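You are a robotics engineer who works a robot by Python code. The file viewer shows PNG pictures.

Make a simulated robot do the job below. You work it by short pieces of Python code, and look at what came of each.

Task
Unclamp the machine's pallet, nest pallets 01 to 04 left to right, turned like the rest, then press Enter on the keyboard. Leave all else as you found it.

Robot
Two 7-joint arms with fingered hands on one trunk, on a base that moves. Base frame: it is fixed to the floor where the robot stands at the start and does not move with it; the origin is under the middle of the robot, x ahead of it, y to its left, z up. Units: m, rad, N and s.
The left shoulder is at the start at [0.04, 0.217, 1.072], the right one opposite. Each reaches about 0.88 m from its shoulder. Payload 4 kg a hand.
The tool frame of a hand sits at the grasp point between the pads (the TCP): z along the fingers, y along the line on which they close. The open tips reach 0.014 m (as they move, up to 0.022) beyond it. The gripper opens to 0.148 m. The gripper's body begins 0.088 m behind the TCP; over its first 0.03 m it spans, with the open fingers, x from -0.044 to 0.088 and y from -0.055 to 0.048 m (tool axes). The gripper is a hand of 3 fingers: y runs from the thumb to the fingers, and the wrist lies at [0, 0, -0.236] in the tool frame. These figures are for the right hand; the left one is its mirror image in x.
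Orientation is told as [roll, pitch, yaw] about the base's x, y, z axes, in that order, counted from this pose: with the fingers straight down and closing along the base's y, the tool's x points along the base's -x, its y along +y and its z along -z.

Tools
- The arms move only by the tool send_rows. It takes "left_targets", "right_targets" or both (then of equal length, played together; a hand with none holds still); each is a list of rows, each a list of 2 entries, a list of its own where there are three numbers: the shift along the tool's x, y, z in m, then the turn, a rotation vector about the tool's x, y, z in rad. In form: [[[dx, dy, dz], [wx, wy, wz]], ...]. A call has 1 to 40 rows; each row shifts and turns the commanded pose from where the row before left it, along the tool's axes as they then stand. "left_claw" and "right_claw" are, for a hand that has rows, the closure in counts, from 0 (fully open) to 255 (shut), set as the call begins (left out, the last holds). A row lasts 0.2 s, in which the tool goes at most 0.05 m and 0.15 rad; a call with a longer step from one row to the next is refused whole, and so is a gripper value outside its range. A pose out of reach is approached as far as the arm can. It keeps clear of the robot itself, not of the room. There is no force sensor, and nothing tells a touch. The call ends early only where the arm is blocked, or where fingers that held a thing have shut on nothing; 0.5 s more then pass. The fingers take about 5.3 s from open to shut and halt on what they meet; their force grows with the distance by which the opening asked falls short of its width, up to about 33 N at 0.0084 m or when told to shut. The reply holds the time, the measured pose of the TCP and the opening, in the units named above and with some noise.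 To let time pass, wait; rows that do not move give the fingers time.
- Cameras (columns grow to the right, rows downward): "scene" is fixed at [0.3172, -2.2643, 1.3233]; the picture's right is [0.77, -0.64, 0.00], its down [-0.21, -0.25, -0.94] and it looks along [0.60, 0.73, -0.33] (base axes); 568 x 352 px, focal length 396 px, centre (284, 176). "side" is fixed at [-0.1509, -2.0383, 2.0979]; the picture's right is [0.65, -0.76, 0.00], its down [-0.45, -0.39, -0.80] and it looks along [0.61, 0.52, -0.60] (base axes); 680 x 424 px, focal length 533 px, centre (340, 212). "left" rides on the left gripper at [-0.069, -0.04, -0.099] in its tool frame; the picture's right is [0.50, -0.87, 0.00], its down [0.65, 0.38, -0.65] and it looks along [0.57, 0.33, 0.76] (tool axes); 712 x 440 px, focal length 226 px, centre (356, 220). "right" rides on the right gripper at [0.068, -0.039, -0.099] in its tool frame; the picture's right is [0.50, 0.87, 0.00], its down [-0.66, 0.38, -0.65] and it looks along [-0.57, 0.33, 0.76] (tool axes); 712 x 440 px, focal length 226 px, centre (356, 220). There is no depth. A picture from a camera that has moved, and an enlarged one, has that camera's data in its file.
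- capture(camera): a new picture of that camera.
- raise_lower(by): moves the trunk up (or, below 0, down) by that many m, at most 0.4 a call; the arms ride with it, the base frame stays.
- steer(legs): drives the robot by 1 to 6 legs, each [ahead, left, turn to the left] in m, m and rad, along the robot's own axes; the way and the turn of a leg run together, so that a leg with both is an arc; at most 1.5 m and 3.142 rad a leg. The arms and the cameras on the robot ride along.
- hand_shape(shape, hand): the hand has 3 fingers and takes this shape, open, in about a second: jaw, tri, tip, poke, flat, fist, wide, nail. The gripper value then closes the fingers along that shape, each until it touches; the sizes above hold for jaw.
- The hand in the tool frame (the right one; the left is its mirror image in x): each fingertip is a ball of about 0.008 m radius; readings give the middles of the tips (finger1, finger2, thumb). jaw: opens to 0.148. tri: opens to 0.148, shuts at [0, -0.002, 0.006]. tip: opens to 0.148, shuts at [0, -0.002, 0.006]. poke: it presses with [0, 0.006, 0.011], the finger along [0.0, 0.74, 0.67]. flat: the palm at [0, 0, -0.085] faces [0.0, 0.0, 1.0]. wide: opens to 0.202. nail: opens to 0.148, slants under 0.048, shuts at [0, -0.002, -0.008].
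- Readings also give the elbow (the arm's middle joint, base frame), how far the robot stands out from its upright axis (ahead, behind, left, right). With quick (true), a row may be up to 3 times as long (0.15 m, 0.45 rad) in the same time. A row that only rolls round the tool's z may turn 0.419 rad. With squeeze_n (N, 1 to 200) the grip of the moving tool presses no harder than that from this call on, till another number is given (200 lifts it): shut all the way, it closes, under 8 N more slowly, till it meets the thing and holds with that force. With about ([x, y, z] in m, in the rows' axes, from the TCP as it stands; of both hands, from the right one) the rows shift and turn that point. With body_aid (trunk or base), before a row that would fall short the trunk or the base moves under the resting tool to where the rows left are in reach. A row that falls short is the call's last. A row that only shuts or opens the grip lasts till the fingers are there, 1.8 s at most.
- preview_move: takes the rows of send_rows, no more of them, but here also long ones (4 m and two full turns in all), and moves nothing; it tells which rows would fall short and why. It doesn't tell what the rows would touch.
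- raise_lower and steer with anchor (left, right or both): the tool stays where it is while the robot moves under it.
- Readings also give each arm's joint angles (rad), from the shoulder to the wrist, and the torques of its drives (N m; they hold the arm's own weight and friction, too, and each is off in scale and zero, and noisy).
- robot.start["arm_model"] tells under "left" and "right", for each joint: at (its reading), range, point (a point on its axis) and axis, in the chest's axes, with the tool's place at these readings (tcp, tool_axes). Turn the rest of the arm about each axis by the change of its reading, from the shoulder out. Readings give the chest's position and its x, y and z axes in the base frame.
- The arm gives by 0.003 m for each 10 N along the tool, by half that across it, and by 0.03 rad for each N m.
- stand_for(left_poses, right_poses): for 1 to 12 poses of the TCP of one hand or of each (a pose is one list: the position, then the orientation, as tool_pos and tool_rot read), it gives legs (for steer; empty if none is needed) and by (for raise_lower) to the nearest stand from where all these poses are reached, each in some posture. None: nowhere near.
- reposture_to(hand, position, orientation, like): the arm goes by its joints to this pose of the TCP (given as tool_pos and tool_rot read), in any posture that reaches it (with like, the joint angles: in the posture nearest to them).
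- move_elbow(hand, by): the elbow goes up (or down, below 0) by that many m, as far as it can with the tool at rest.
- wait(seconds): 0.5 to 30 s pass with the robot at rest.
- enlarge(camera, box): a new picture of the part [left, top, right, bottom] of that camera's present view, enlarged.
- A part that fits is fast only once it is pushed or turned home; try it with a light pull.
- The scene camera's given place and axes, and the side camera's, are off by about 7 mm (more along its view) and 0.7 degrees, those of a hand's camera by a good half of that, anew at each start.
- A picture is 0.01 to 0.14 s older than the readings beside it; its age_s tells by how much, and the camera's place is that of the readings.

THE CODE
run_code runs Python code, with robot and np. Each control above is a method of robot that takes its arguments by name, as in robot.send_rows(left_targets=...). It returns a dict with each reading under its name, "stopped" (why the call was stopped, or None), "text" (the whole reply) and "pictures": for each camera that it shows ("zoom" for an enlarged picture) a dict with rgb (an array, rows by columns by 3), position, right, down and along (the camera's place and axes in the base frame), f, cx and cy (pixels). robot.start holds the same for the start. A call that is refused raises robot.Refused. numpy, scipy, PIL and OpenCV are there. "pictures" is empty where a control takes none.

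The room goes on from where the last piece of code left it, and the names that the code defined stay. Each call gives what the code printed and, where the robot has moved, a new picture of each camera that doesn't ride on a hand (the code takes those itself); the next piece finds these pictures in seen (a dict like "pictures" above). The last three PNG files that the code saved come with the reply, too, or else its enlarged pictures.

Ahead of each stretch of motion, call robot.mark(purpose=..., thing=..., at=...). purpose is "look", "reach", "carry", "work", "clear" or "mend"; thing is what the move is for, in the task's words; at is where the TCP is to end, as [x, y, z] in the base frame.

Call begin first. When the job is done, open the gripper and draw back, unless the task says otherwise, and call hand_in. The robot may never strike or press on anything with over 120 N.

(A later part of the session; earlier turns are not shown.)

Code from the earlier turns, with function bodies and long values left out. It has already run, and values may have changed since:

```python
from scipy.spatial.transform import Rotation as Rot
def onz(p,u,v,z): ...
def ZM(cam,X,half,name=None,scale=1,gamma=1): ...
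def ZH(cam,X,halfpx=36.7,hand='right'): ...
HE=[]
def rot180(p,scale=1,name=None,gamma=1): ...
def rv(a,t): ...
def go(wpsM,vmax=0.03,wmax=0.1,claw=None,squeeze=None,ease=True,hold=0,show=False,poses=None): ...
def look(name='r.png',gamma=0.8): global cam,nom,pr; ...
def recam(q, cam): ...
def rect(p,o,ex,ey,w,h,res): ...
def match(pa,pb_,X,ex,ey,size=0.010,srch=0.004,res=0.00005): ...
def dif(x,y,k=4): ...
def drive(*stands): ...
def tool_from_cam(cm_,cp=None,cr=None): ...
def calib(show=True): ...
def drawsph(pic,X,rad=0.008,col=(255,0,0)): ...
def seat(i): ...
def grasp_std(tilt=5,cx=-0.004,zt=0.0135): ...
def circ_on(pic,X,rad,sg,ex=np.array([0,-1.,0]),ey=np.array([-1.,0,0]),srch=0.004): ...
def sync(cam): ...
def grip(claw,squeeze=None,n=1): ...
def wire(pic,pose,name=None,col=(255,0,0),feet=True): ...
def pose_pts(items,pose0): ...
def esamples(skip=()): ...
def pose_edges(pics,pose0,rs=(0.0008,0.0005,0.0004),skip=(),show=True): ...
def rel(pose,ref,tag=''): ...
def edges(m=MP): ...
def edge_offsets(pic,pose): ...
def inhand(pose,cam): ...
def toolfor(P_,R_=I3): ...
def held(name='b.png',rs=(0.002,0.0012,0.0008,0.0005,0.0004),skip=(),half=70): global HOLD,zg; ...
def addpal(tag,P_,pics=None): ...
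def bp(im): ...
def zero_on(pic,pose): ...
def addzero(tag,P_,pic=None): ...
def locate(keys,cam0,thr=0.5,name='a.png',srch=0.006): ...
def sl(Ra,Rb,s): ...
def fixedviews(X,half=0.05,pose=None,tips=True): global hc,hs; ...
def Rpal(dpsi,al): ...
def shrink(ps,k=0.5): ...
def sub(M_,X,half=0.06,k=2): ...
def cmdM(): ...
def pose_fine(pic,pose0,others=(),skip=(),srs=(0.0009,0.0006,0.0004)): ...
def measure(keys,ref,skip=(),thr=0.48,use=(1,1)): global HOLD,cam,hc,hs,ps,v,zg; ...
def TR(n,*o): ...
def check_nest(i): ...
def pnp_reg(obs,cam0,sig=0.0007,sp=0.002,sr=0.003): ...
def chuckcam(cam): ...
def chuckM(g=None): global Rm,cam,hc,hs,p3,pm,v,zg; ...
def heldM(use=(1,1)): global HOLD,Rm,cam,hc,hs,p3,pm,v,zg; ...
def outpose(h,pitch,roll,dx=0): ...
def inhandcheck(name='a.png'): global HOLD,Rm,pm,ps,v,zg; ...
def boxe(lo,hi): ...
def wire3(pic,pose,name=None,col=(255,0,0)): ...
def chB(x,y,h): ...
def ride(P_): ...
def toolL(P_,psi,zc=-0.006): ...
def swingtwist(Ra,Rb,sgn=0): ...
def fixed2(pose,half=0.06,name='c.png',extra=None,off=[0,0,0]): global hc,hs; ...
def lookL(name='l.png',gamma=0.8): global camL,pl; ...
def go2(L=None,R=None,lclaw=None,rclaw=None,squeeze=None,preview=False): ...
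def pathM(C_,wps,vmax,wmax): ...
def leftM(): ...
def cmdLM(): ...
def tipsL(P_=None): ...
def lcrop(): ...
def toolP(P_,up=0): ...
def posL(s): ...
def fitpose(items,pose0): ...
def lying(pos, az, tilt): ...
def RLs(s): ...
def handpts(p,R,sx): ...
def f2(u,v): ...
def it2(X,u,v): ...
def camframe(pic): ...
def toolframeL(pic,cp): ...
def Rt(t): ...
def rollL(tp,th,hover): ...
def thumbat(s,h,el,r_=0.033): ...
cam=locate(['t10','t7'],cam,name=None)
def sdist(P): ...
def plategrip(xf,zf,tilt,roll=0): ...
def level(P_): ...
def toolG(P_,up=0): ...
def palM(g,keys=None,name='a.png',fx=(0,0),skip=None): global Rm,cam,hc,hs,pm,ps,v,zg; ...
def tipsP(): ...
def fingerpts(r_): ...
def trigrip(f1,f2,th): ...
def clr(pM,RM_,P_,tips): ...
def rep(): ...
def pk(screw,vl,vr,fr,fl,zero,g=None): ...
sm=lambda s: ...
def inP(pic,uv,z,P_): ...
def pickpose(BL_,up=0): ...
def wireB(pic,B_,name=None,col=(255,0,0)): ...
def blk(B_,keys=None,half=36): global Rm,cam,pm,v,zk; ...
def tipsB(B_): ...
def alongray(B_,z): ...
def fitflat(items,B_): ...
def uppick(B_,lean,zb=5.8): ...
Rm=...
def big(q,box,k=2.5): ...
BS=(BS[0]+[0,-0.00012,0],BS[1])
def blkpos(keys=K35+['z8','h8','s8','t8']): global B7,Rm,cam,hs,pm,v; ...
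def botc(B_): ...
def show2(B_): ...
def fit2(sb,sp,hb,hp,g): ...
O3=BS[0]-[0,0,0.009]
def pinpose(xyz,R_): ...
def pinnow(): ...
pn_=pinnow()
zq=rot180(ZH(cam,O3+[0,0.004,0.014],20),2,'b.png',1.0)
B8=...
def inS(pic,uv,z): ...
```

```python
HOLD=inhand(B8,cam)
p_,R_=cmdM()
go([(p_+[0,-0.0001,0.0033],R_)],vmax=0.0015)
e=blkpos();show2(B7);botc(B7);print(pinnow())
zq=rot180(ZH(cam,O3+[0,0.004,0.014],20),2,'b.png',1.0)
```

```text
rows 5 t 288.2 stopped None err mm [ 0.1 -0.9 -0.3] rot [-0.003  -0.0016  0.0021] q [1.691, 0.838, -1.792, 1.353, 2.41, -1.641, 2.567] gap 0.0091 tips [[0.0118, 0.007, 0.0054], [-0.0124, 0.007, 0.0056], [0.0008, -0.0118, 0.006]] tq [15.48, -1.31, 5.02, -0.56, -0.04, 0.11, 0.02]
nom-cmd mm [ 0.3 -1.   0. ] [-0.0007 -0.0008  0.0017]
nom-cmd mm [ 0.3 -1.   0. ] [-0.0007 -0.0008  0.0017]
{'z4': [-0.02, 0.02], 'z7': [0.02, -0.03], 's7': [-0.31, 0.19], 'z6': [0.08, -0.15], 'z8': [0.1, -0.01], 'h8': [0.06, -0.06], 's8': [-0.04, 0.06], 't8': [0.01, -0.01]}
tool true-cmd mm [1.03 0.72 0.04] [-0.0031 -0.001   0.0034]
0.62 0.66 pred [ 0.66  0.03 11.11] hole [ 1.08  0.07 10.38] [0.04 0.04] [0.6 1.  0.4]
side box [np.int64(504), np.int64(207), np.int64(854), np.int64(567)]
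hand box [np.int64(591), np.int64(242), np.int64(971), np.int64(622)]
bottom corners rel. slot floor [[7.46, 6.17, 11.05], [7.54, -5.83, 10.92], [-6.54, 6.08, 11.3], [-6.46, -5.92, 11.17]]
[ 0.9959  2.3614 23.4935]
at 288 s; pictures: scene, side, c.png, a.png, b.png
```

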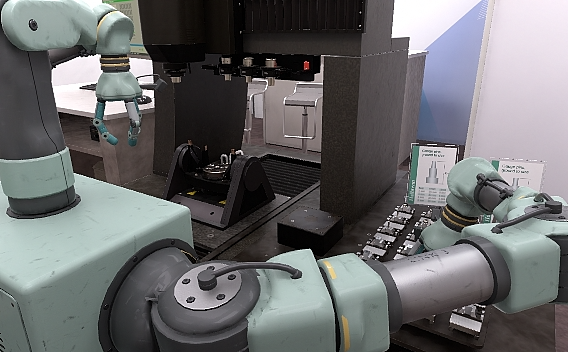

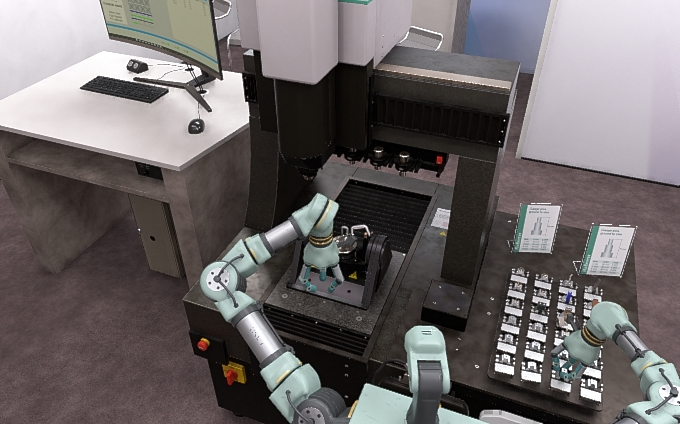

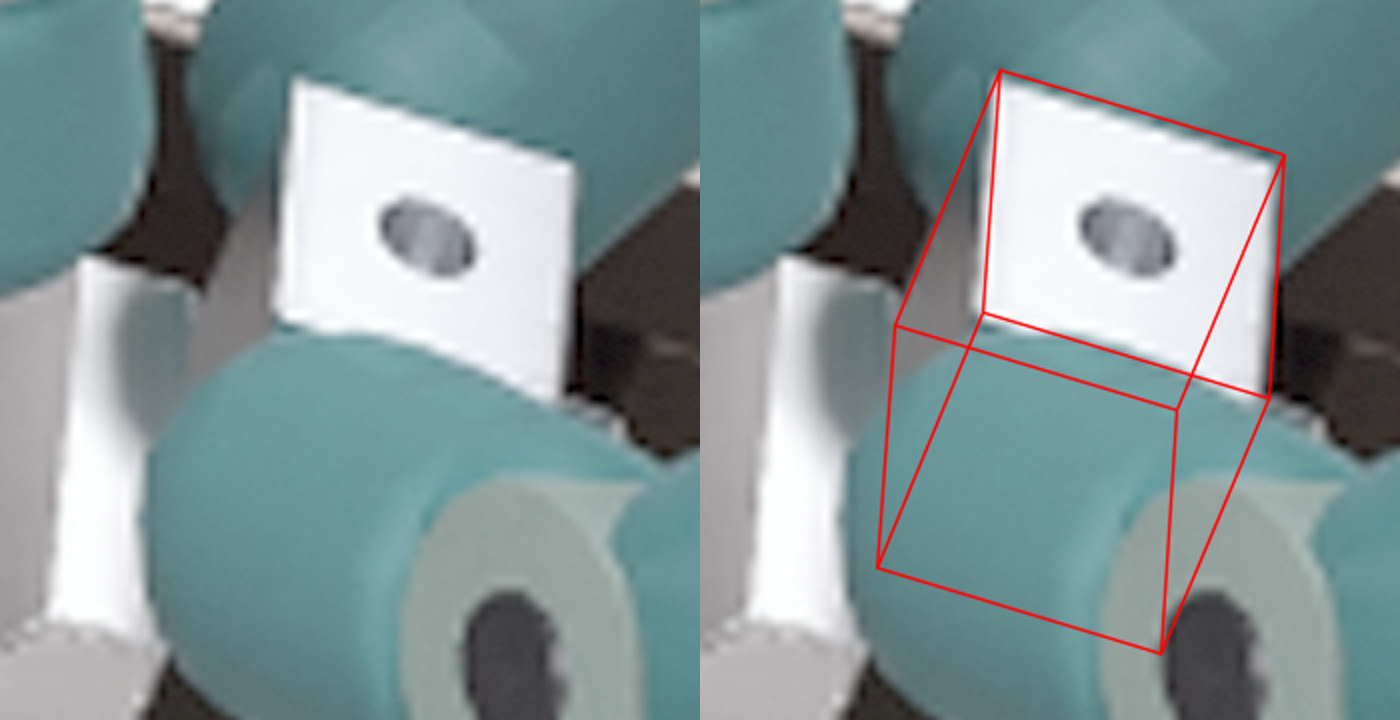

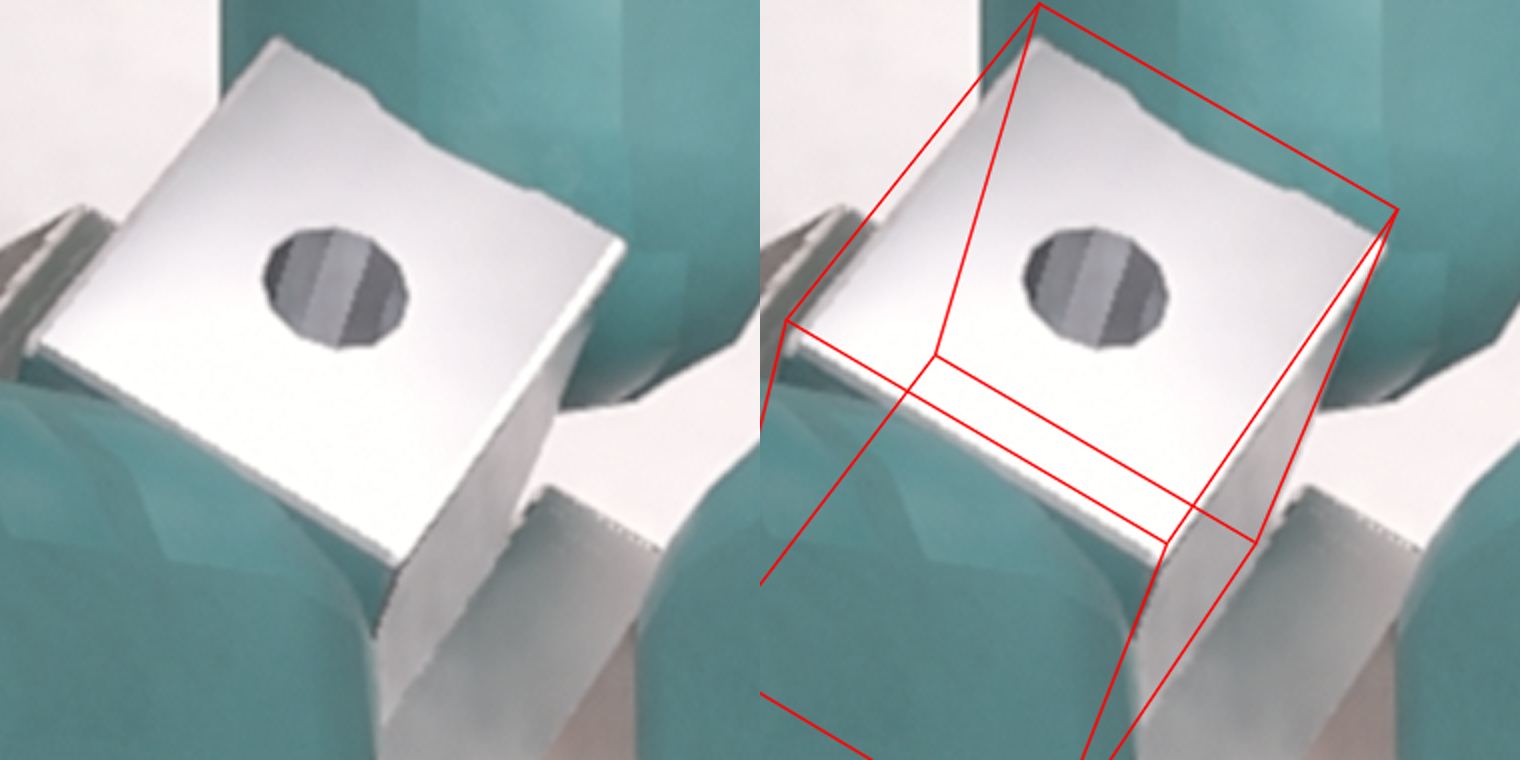

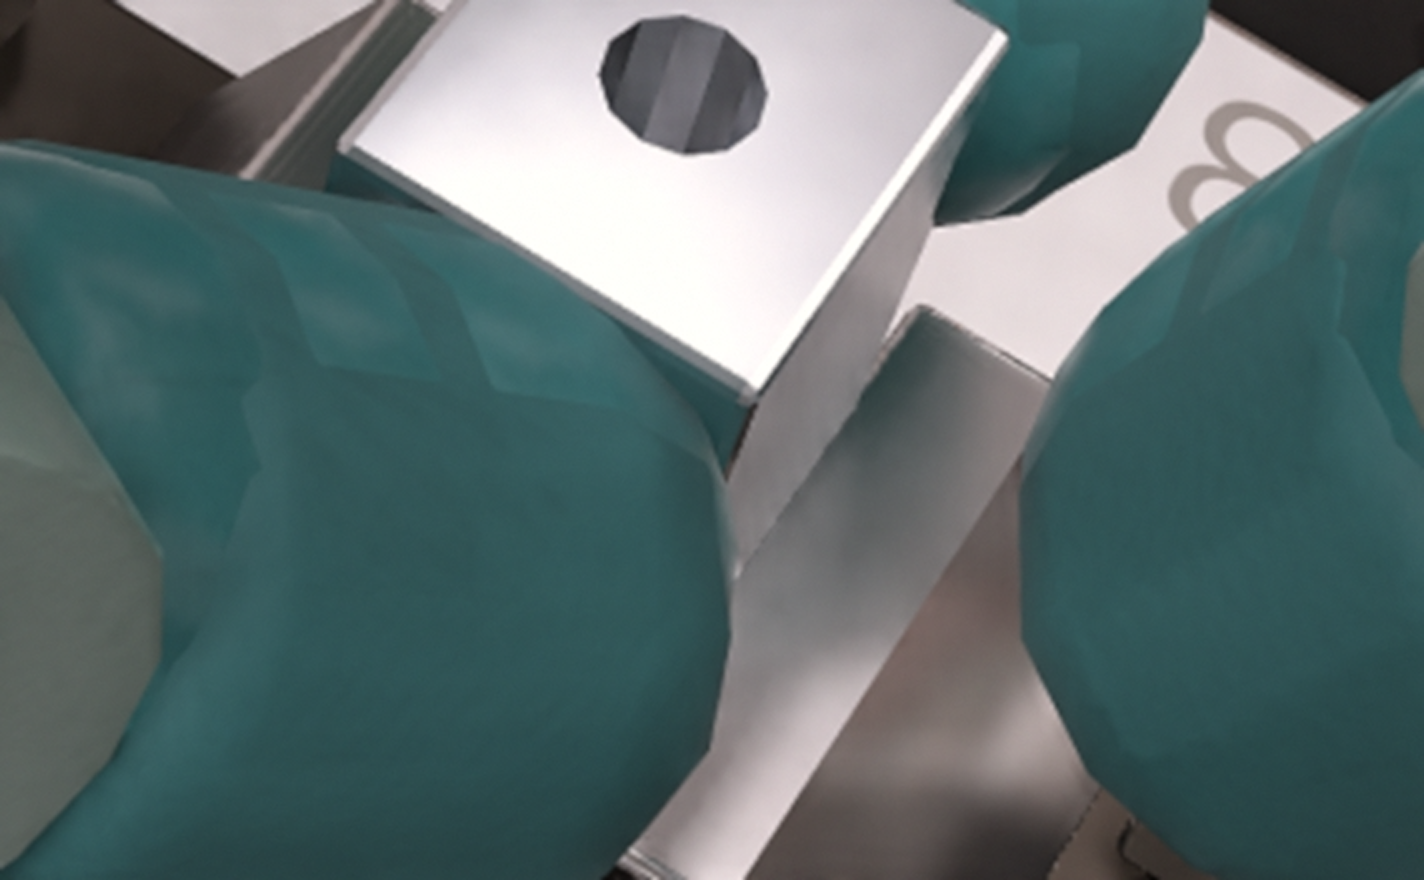

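```python
Bc=(B7[0]+(e-(B7[0]+B7[1]@[0,0,0.009]-[0,0,0.009]-BS[0])),B7[1]);HOLD=inhand(Bc,cam)
p_,R_=cmdM()
go([(p_+[-0.0003,0,0.0007],R_),(p_+[-0.0007,-0.00055,0.0006],R_)],vmax=0.0008)
e=blkpos();show2(B7);botc(B7);print(pinnow())
zq=rot180(ZH(cam,O3+[0,0.004,0.014],20),2,'b.png',1.0)
```

```text
rows 4 t 289.2 stopped None err mm [ 0.3 -0.2 -0.7] rot [-0.003  -0.0016  0.0021] q [1.693, 0.841, -1.792, 1.358, 2.409, -1.637, 2.571] gap 0.0087 tips [[0.0118, 0.007, 0.0054], [-0.0124, 0.007, 0.0056], [0.0008, -0.0118, 0.006]] tq [14.81, -0.29, 5.2, -0.51, 0.07, 0.03, -0.01]
nom-cmd mm [ 0.4 -0.2 -0.7] [-0.0013 -0.0039  0.0027]
nom-cmd mm [ 0.4 -0.2 -0.7] [-0.0012 -0.0041  0.0027]
{'z4': [-0.02, 0.02], 'z7': [0.02, -0.04], 's7': [-0.33, 0.22], 'z6': [0.08, -0.15], 'z8': [0.15, 0.0], 'h8': [0.06, -0.08], 's8': [-0.04, 0.04], 't8': [-0.02, -0.0]}
tool true-cmd mm [ 1.13  1.13 -0.65] [-0.0029 -0.0032  0.0031]
0.63 0.66 pred [ 0.34  0.02 10.29] hole [ 0.47  0.2  10.34] [0. 0.] [0.6 0.9 0.4]
side box [np.int64(503), np.int64(208), np.int64(853), np.int64(568)]
hand box [np.int64(585), np.int64(237), np.int64(965), np.int64(617)]
bottom corners rel. slot floor [[7.16, 6.17, 10.24], [7.24, -5.83, 10.11], [-6.84, 6.08, 10.46], [-6.76, -5.92, 10.33]]
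[ 0.4098  2.2175 23.3941]
at 289 s; pictures: scene, side, c.png, a.png, b.png
```

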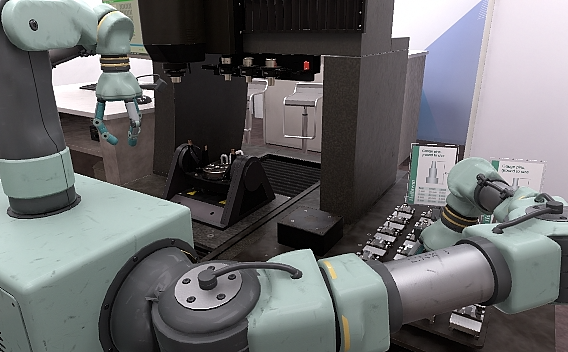

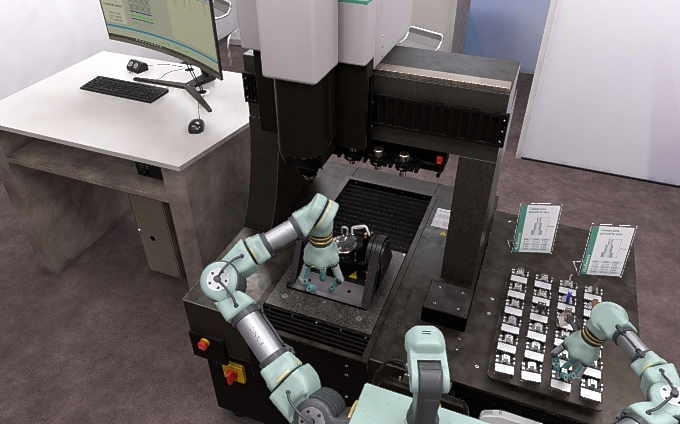

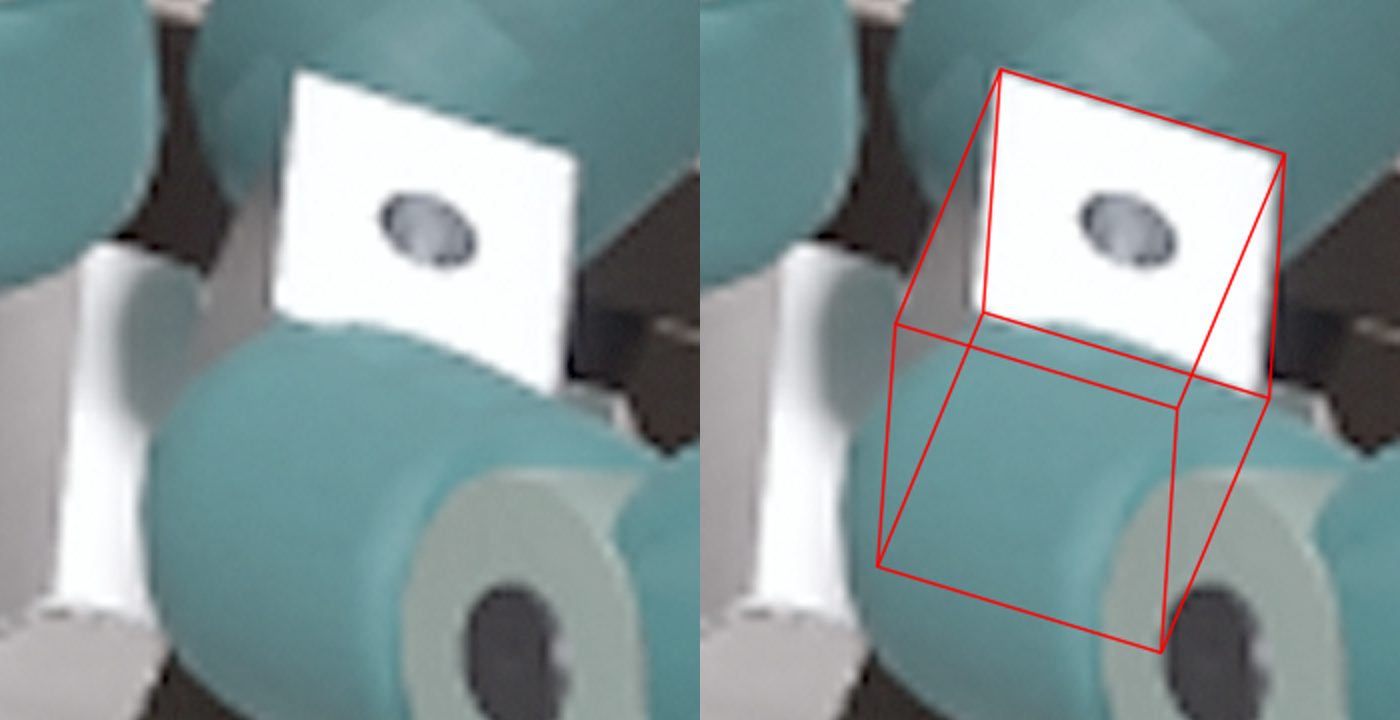

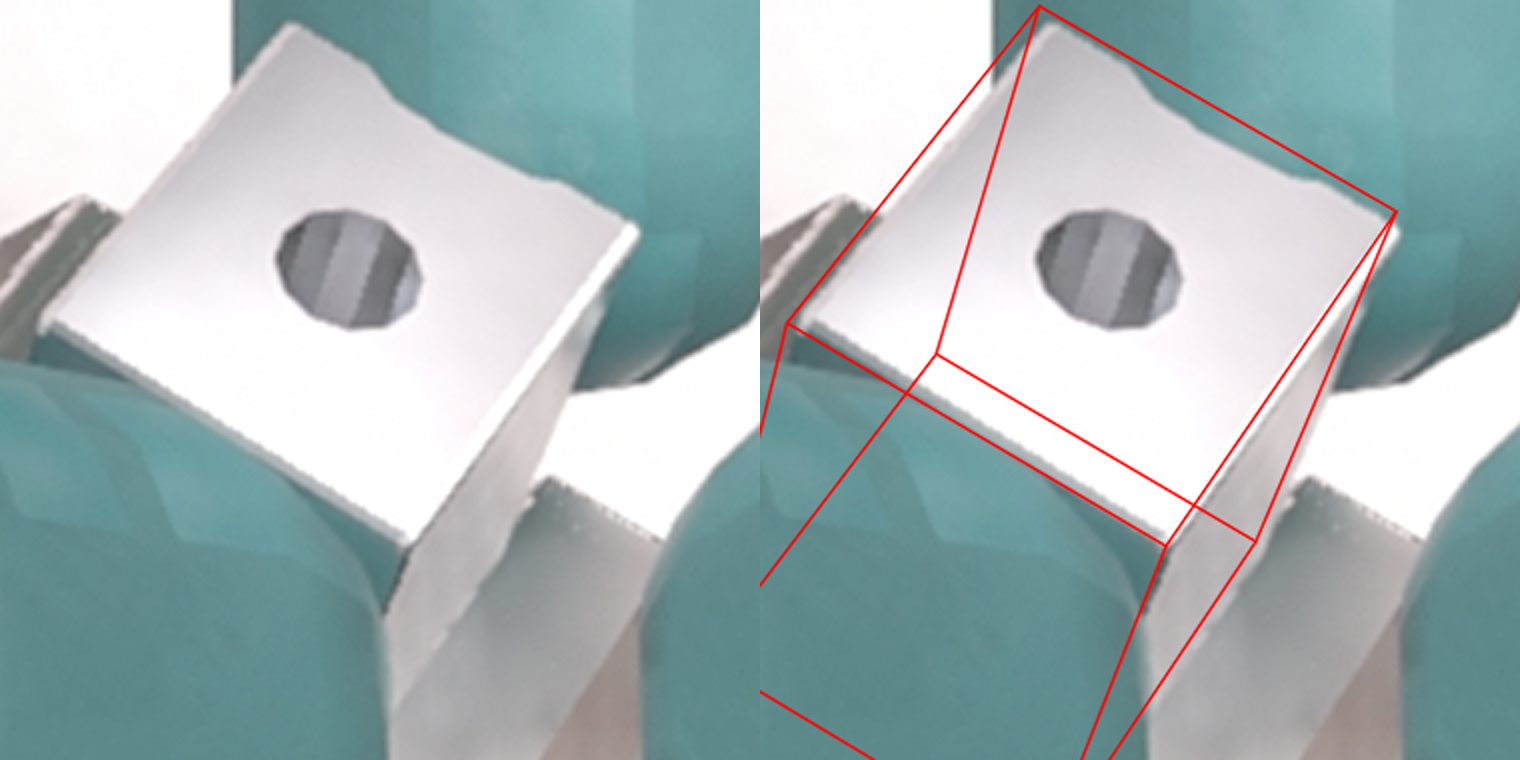

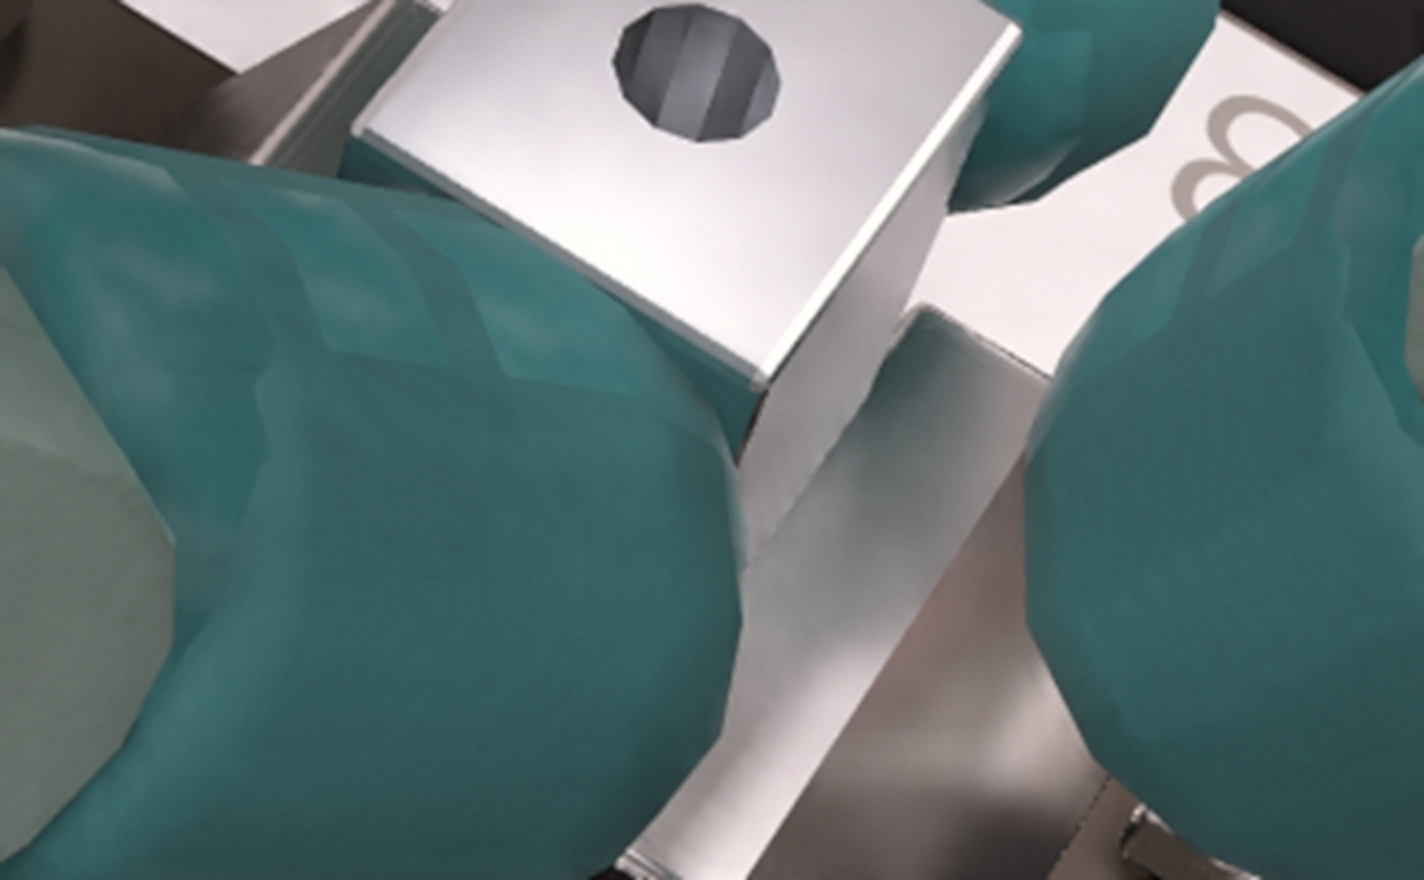

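```python
p_,R_=cmdM()
go([(p_+[0,-0.0001,0.0007],R_),(p_+[-0.0002,-0.00065,0.0008],R_)],vmax=0.0008)
e=blkpos();show2(B7);botc(B7);print(pinnow())
zq=rot180(ZH(cam,O3+[0,0.004,0.014],20),2,'b.png',1.0)
```

```text
rows 4 t 290.5 stopped None err mm [-1.  -1.  -2.7] rot [-0.0019  0.0004  0.0031] q [1.693, 0.845, -1.794, 1.365, 2.407, -1.637, 2.571] gap 0.0095 tips [[0.0118, 0.007, 0.0054], [-0.0118, 0.0067, 0.0049], [0.0008, -0.0118, 0.006]] tq [17.19, -0.76, 5.09, -0.31, 0.17, 0.11, 0.09]
nom-cmd mm [-1.9  0.5 -1.8] [-0.0021 -0.0003  0.0027]
nom-cmd mm [-1.9  0.5 -1.8] [-0.0021 -0.0003  0.0027]
{'z4': [0.01, 0.01], 'z7': [0.01, -0.02], 's7': [-0.31, 0.22], 'z6': [0.08, -0.19], 'z8': [0.13, 0.01], 'h8': [0.06, -0.07], 's8': [-0.05, 0.05], 't8': [-0.01, -0.01]}
tool true-cmd mm [-0.21  1.03 -2.35] [-0.0038 -0.0003  0.0031]
0.4 0.47 pred [-1.22 -0.73  9.39] hole [-0.8   0.75  9.6 ] [0.24 0.24] [0.6 1.1 0.4]
side box [np.int64(504), np.int64(208), np.int64(854), np.int64(568)]
hand box [np.int64(563), np.int64(248), np.int64(943), np.int64(628)]
bottom corners rel. slot floor [[5.58, 5.39, 9.32], [5.65, -6.61, 9.2], [-8.42, 5.3, 9.58], [-8.35, -6.7, 9.46]]
[-1.1443  1.4678 22.499 ]
at 290 s; pictures: scene, side, c.png, a.png, b.png
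```

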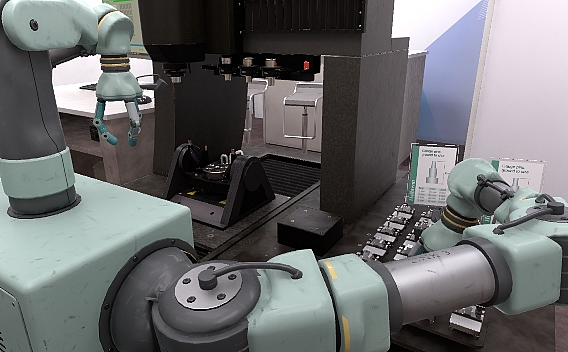

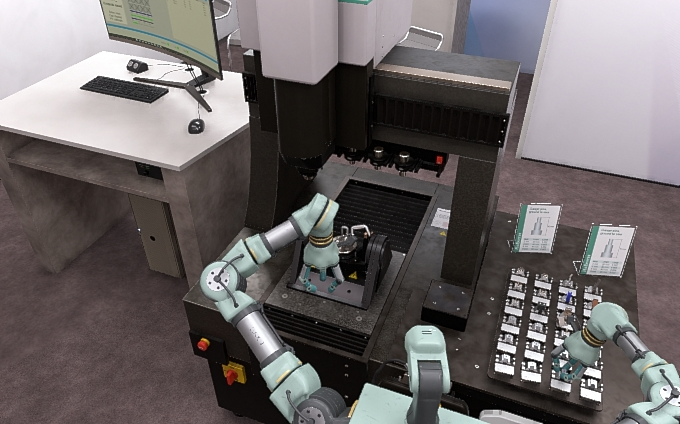

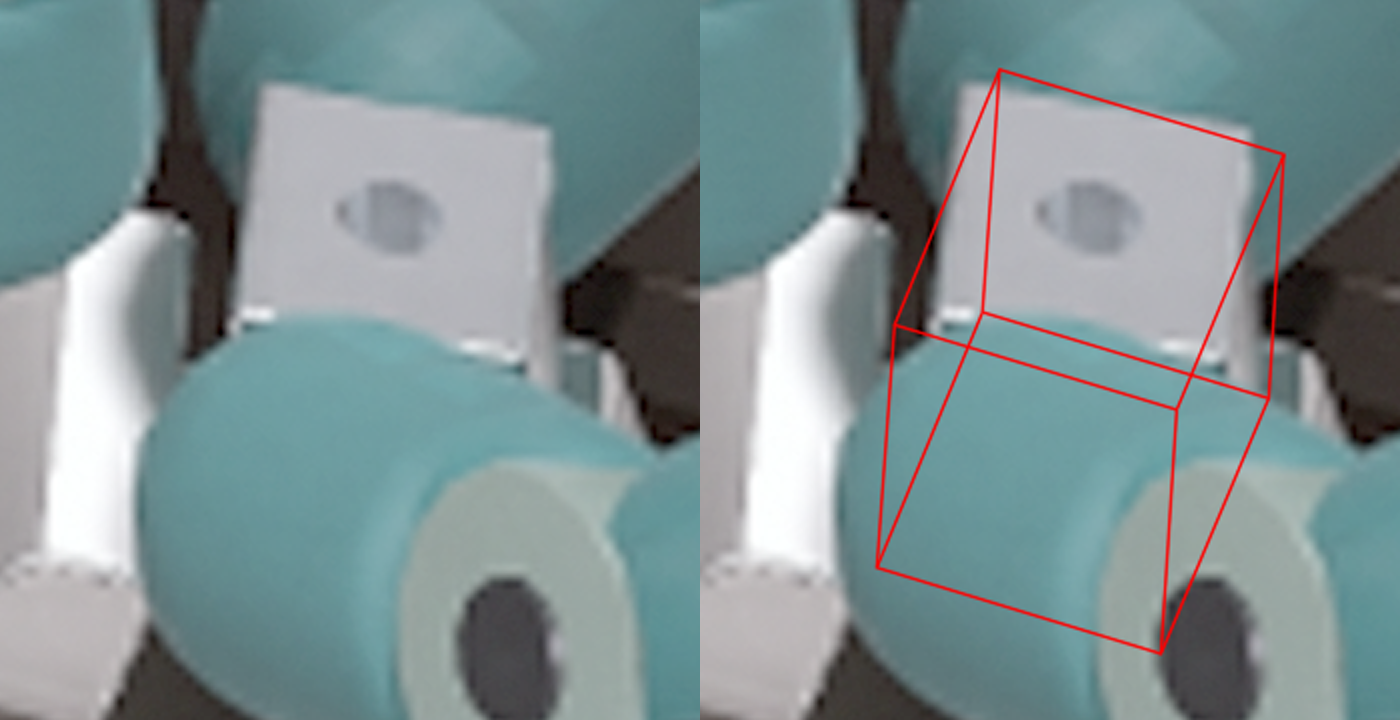

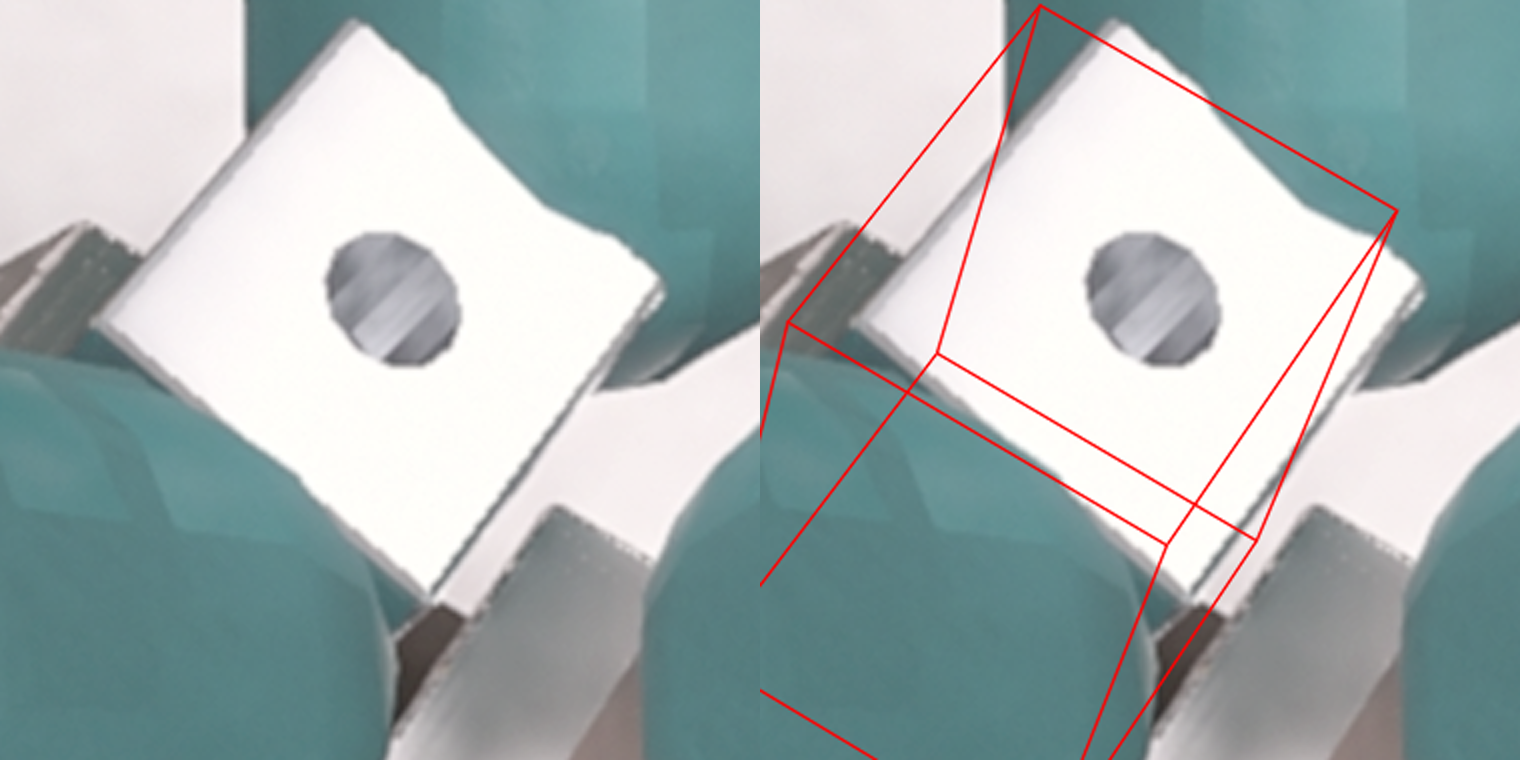

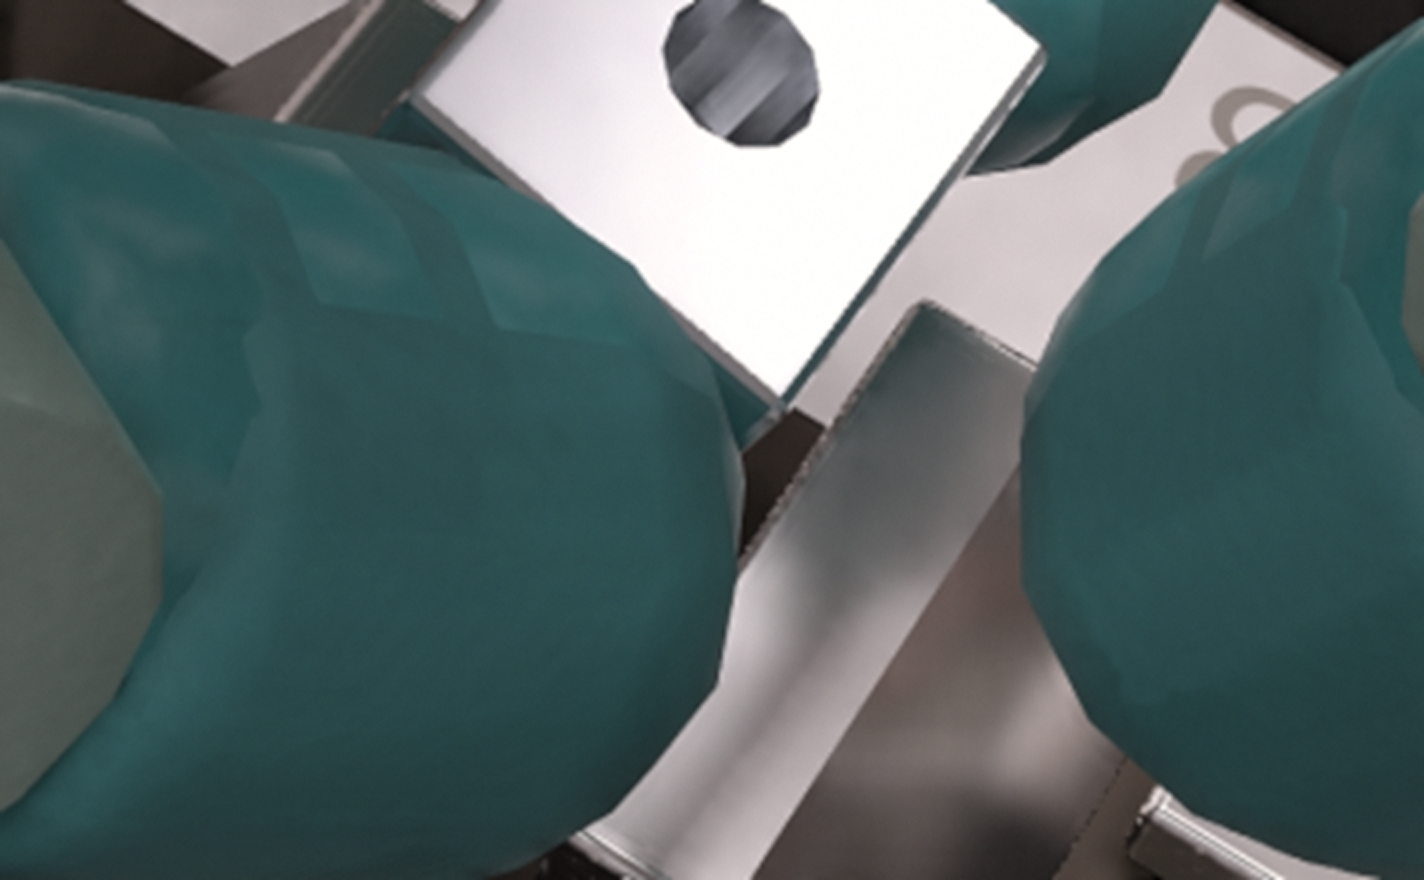

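```python
B8=fit2((504,208),[((7,6,9),(259,79)),((7,-6,9),(553,124)),((-7,6,9),(233,324)),((0,0,9),(390,218)),((-7,-6,9),(527,366))],(563,248),[((-7,-6,9),(352,11)),((7,-6,9),(87,321)),((7,6,9),(430,605)),((-7,6,9),(670,289)),((0,0,9),(393,299))],B7)
show2(B8)
Hn=inhand(B8,cam);H6=(HE[-7]['cam'],)
print('in-hand now',Hn[0]*1000,np.degrees(Rot.from_matrix(Hn[1]).as_euler('xyz')))
print('lean',np.degrees(np.arctan2(Rm[1,2],-Rm[2,2])))
print('left jaw inner',[inS(zq,u,10.1) for u in [(916,303),(824,428),(742,552)]])
```

```text
res [ 1. -1. -0. -1. -1. -2.  1.  2. -1.  0.  1.  0.  2. -1.  1.  1. -1. -3. -1.  1.  1.  2. -1.  1.]
[-1.0684 -1.317   9.5544] [-14.2295   0.5522  -1.3381] [[11.6, 0.9, 4.5], [-11.9, 0.8, 6.0], [0.9, 17.6, 13.3]]
bottom corners rel. slot floor [[5.98, 2.11, 8.32], [5.72, -9.52, 11.28], [-8.01, 2.44, 8.39], [-8.28, -9.18, 11.34]]
side box [np.int64(511), np.int64(208), np.int64(861), np.int64(568)]
hand box [np.int64(554), np.int64(243), np.int64(934), np.int64(623)]
in-hand now [ 0.3519 10.059   9.3319] [151.5659   2.2138  -0.7176]
lean 14.270059518732197
left jaw inner [array([-10.25,   6.08,  10.1 ]), array([-4.91,  5.92, 10.1 ]), array([-0.  ,  5.98, 10.1 ])]
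at 290 s; pictures: c.png, a.png
```

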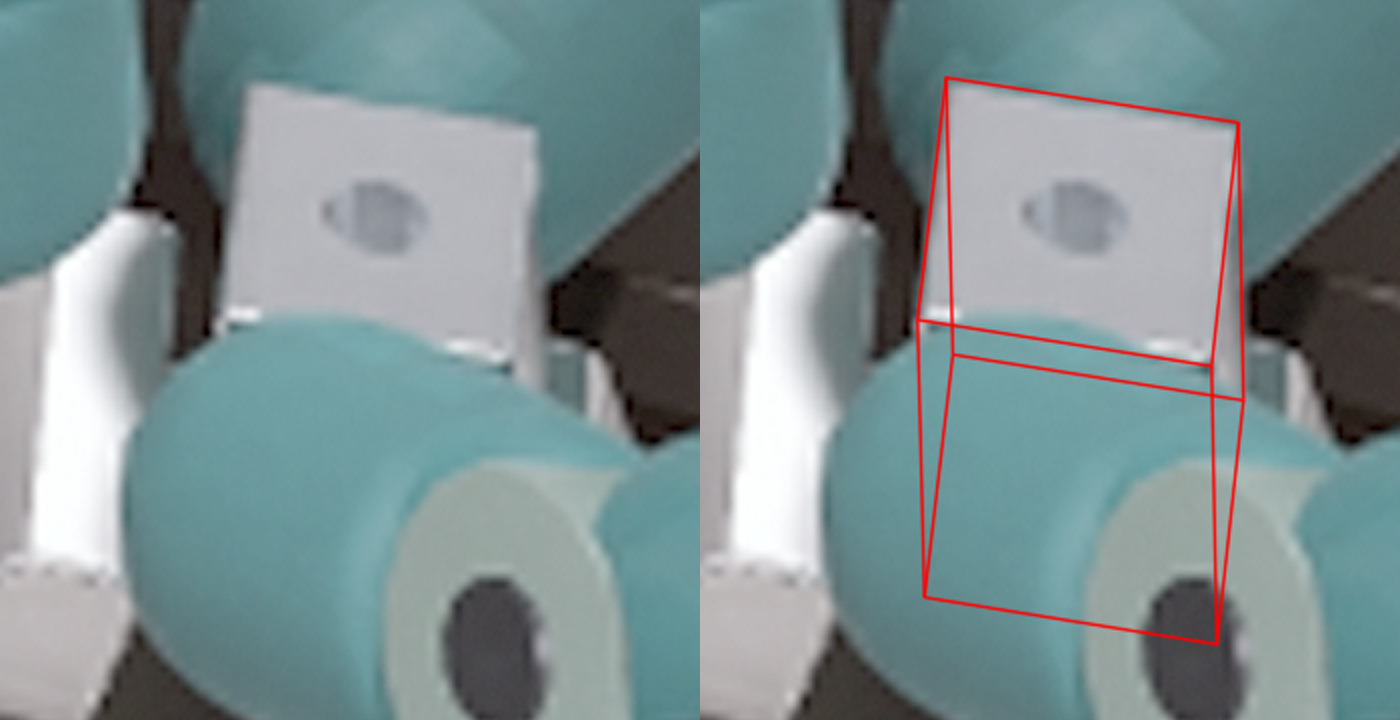

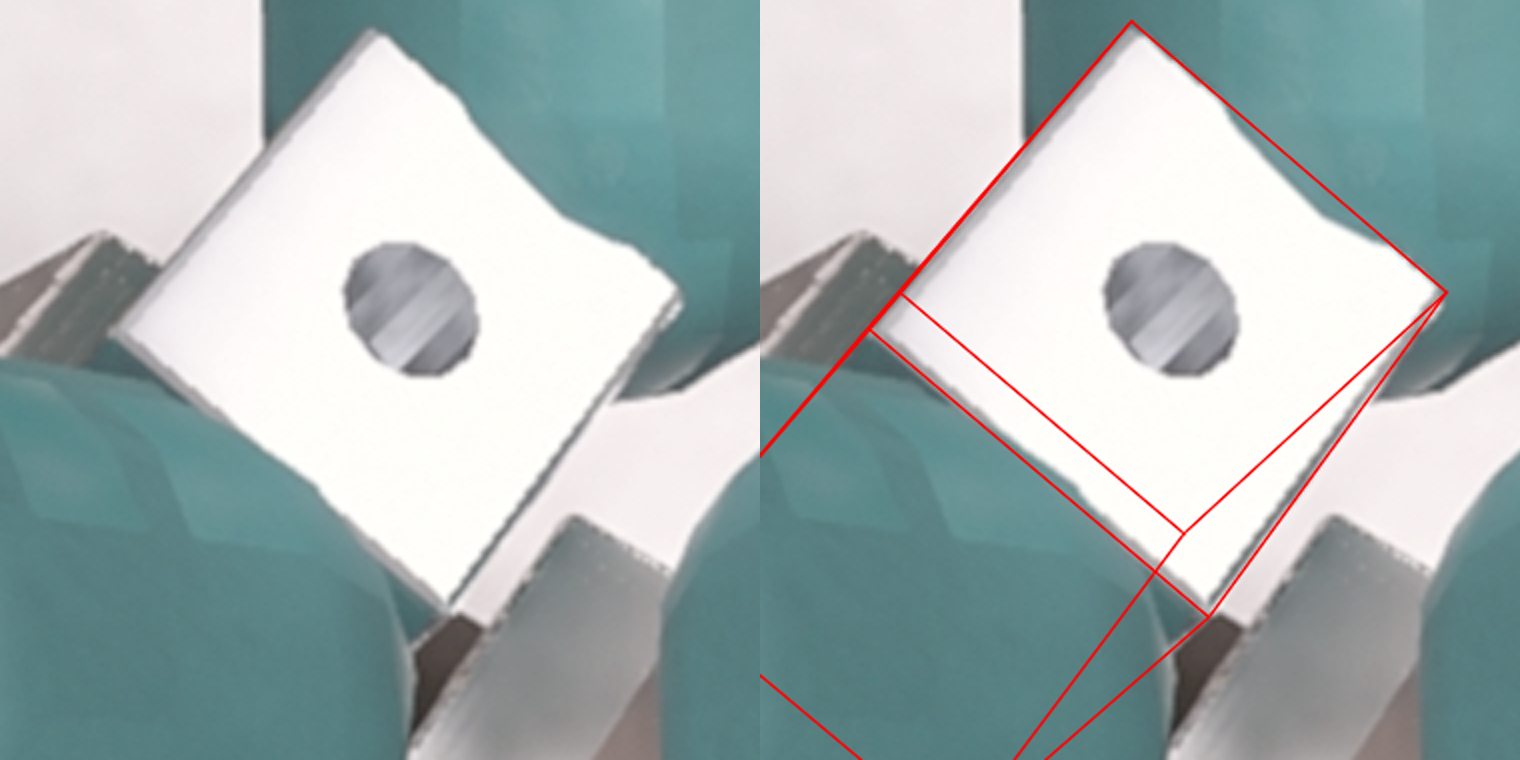

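```python
HOLD=inhand(B8,cam);sync(cam)
def blkat(tilt,ly,lz,x=0):
    R_=BS[1]@rv([1,0,0],np.radians(tilt));return O3+BS[1]@np.array([x,ly,lz])/1000-R_@[0,0.006,-0.009],R_
go([toolfor(*blkat(-6.5,6.6,9.1))],vmax=0.001,wmax=0.03)
e=blkpos();show2(B7);botc(B7);print(pinnow())
zq=rot180(ZH(cam,O3+[0,0.004,0.014],20),2,'b.png',1.0)
```

```text
rows 7 t 292.2 stopped None err mm [-0.7 -2.7 -0.6] rot [-0.0033  0.0022 -0.0003] q [1.641, 0.876, -1.735, 1.307, 2.498, -1.627, 2.442] gap 0.0094 tips [[0.0118, 0.007, 0.0054], [-0.0118, 0.0067, 0.0049], [0.0008, -0.0118, 0.006]] tq [17.04, -0.59, 5.34, 0.08, 0.3, 0.29, 0.06]
nom-cmd mm [-1.1 -2.6  1.1] [-0.0024  0.0016  0.0019]
nom-cmd mm [-1.1 -2.6  1.1] [-0.0024  0.0016  0.0019]
{'z4': [-0.03, 0.03], 'z7': [-0.01, -0.07], 's7': [-0.41, 0.19], 'z6': [0.12, -0.11], 'z8': [0.14, -0.1], 's8': [0.07, 0.07], 't8': [-0.02, -0.0]}
tool true-cmd mm [-0.45 -1.15  0.29] [-0.0045  0.0011  0.0003]
0.52 0.57 pred [-0.45  0.46 10.03] hole [-0.08  1.44  9.92] [0.1 0.1] [-6.8  0.1  0. ]
side box [np.int64(503), np.int64(209), np.int64(853), np.int64(569)]
hand box [np.int64(582), np.int64(248), np.int64(962), np.int64(628)]
bottom corners rel. slot floor [[6.54, 5.35, 9.38], [6.54, -6.56, 10.8], [-7.46, 5.35, 9.4], [-7.46, -6.57, 10.81]]
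[-0.6077  2.7007 23.3073]
at 292 s; pictures: scene, side, c.png, a.png, b.png
```

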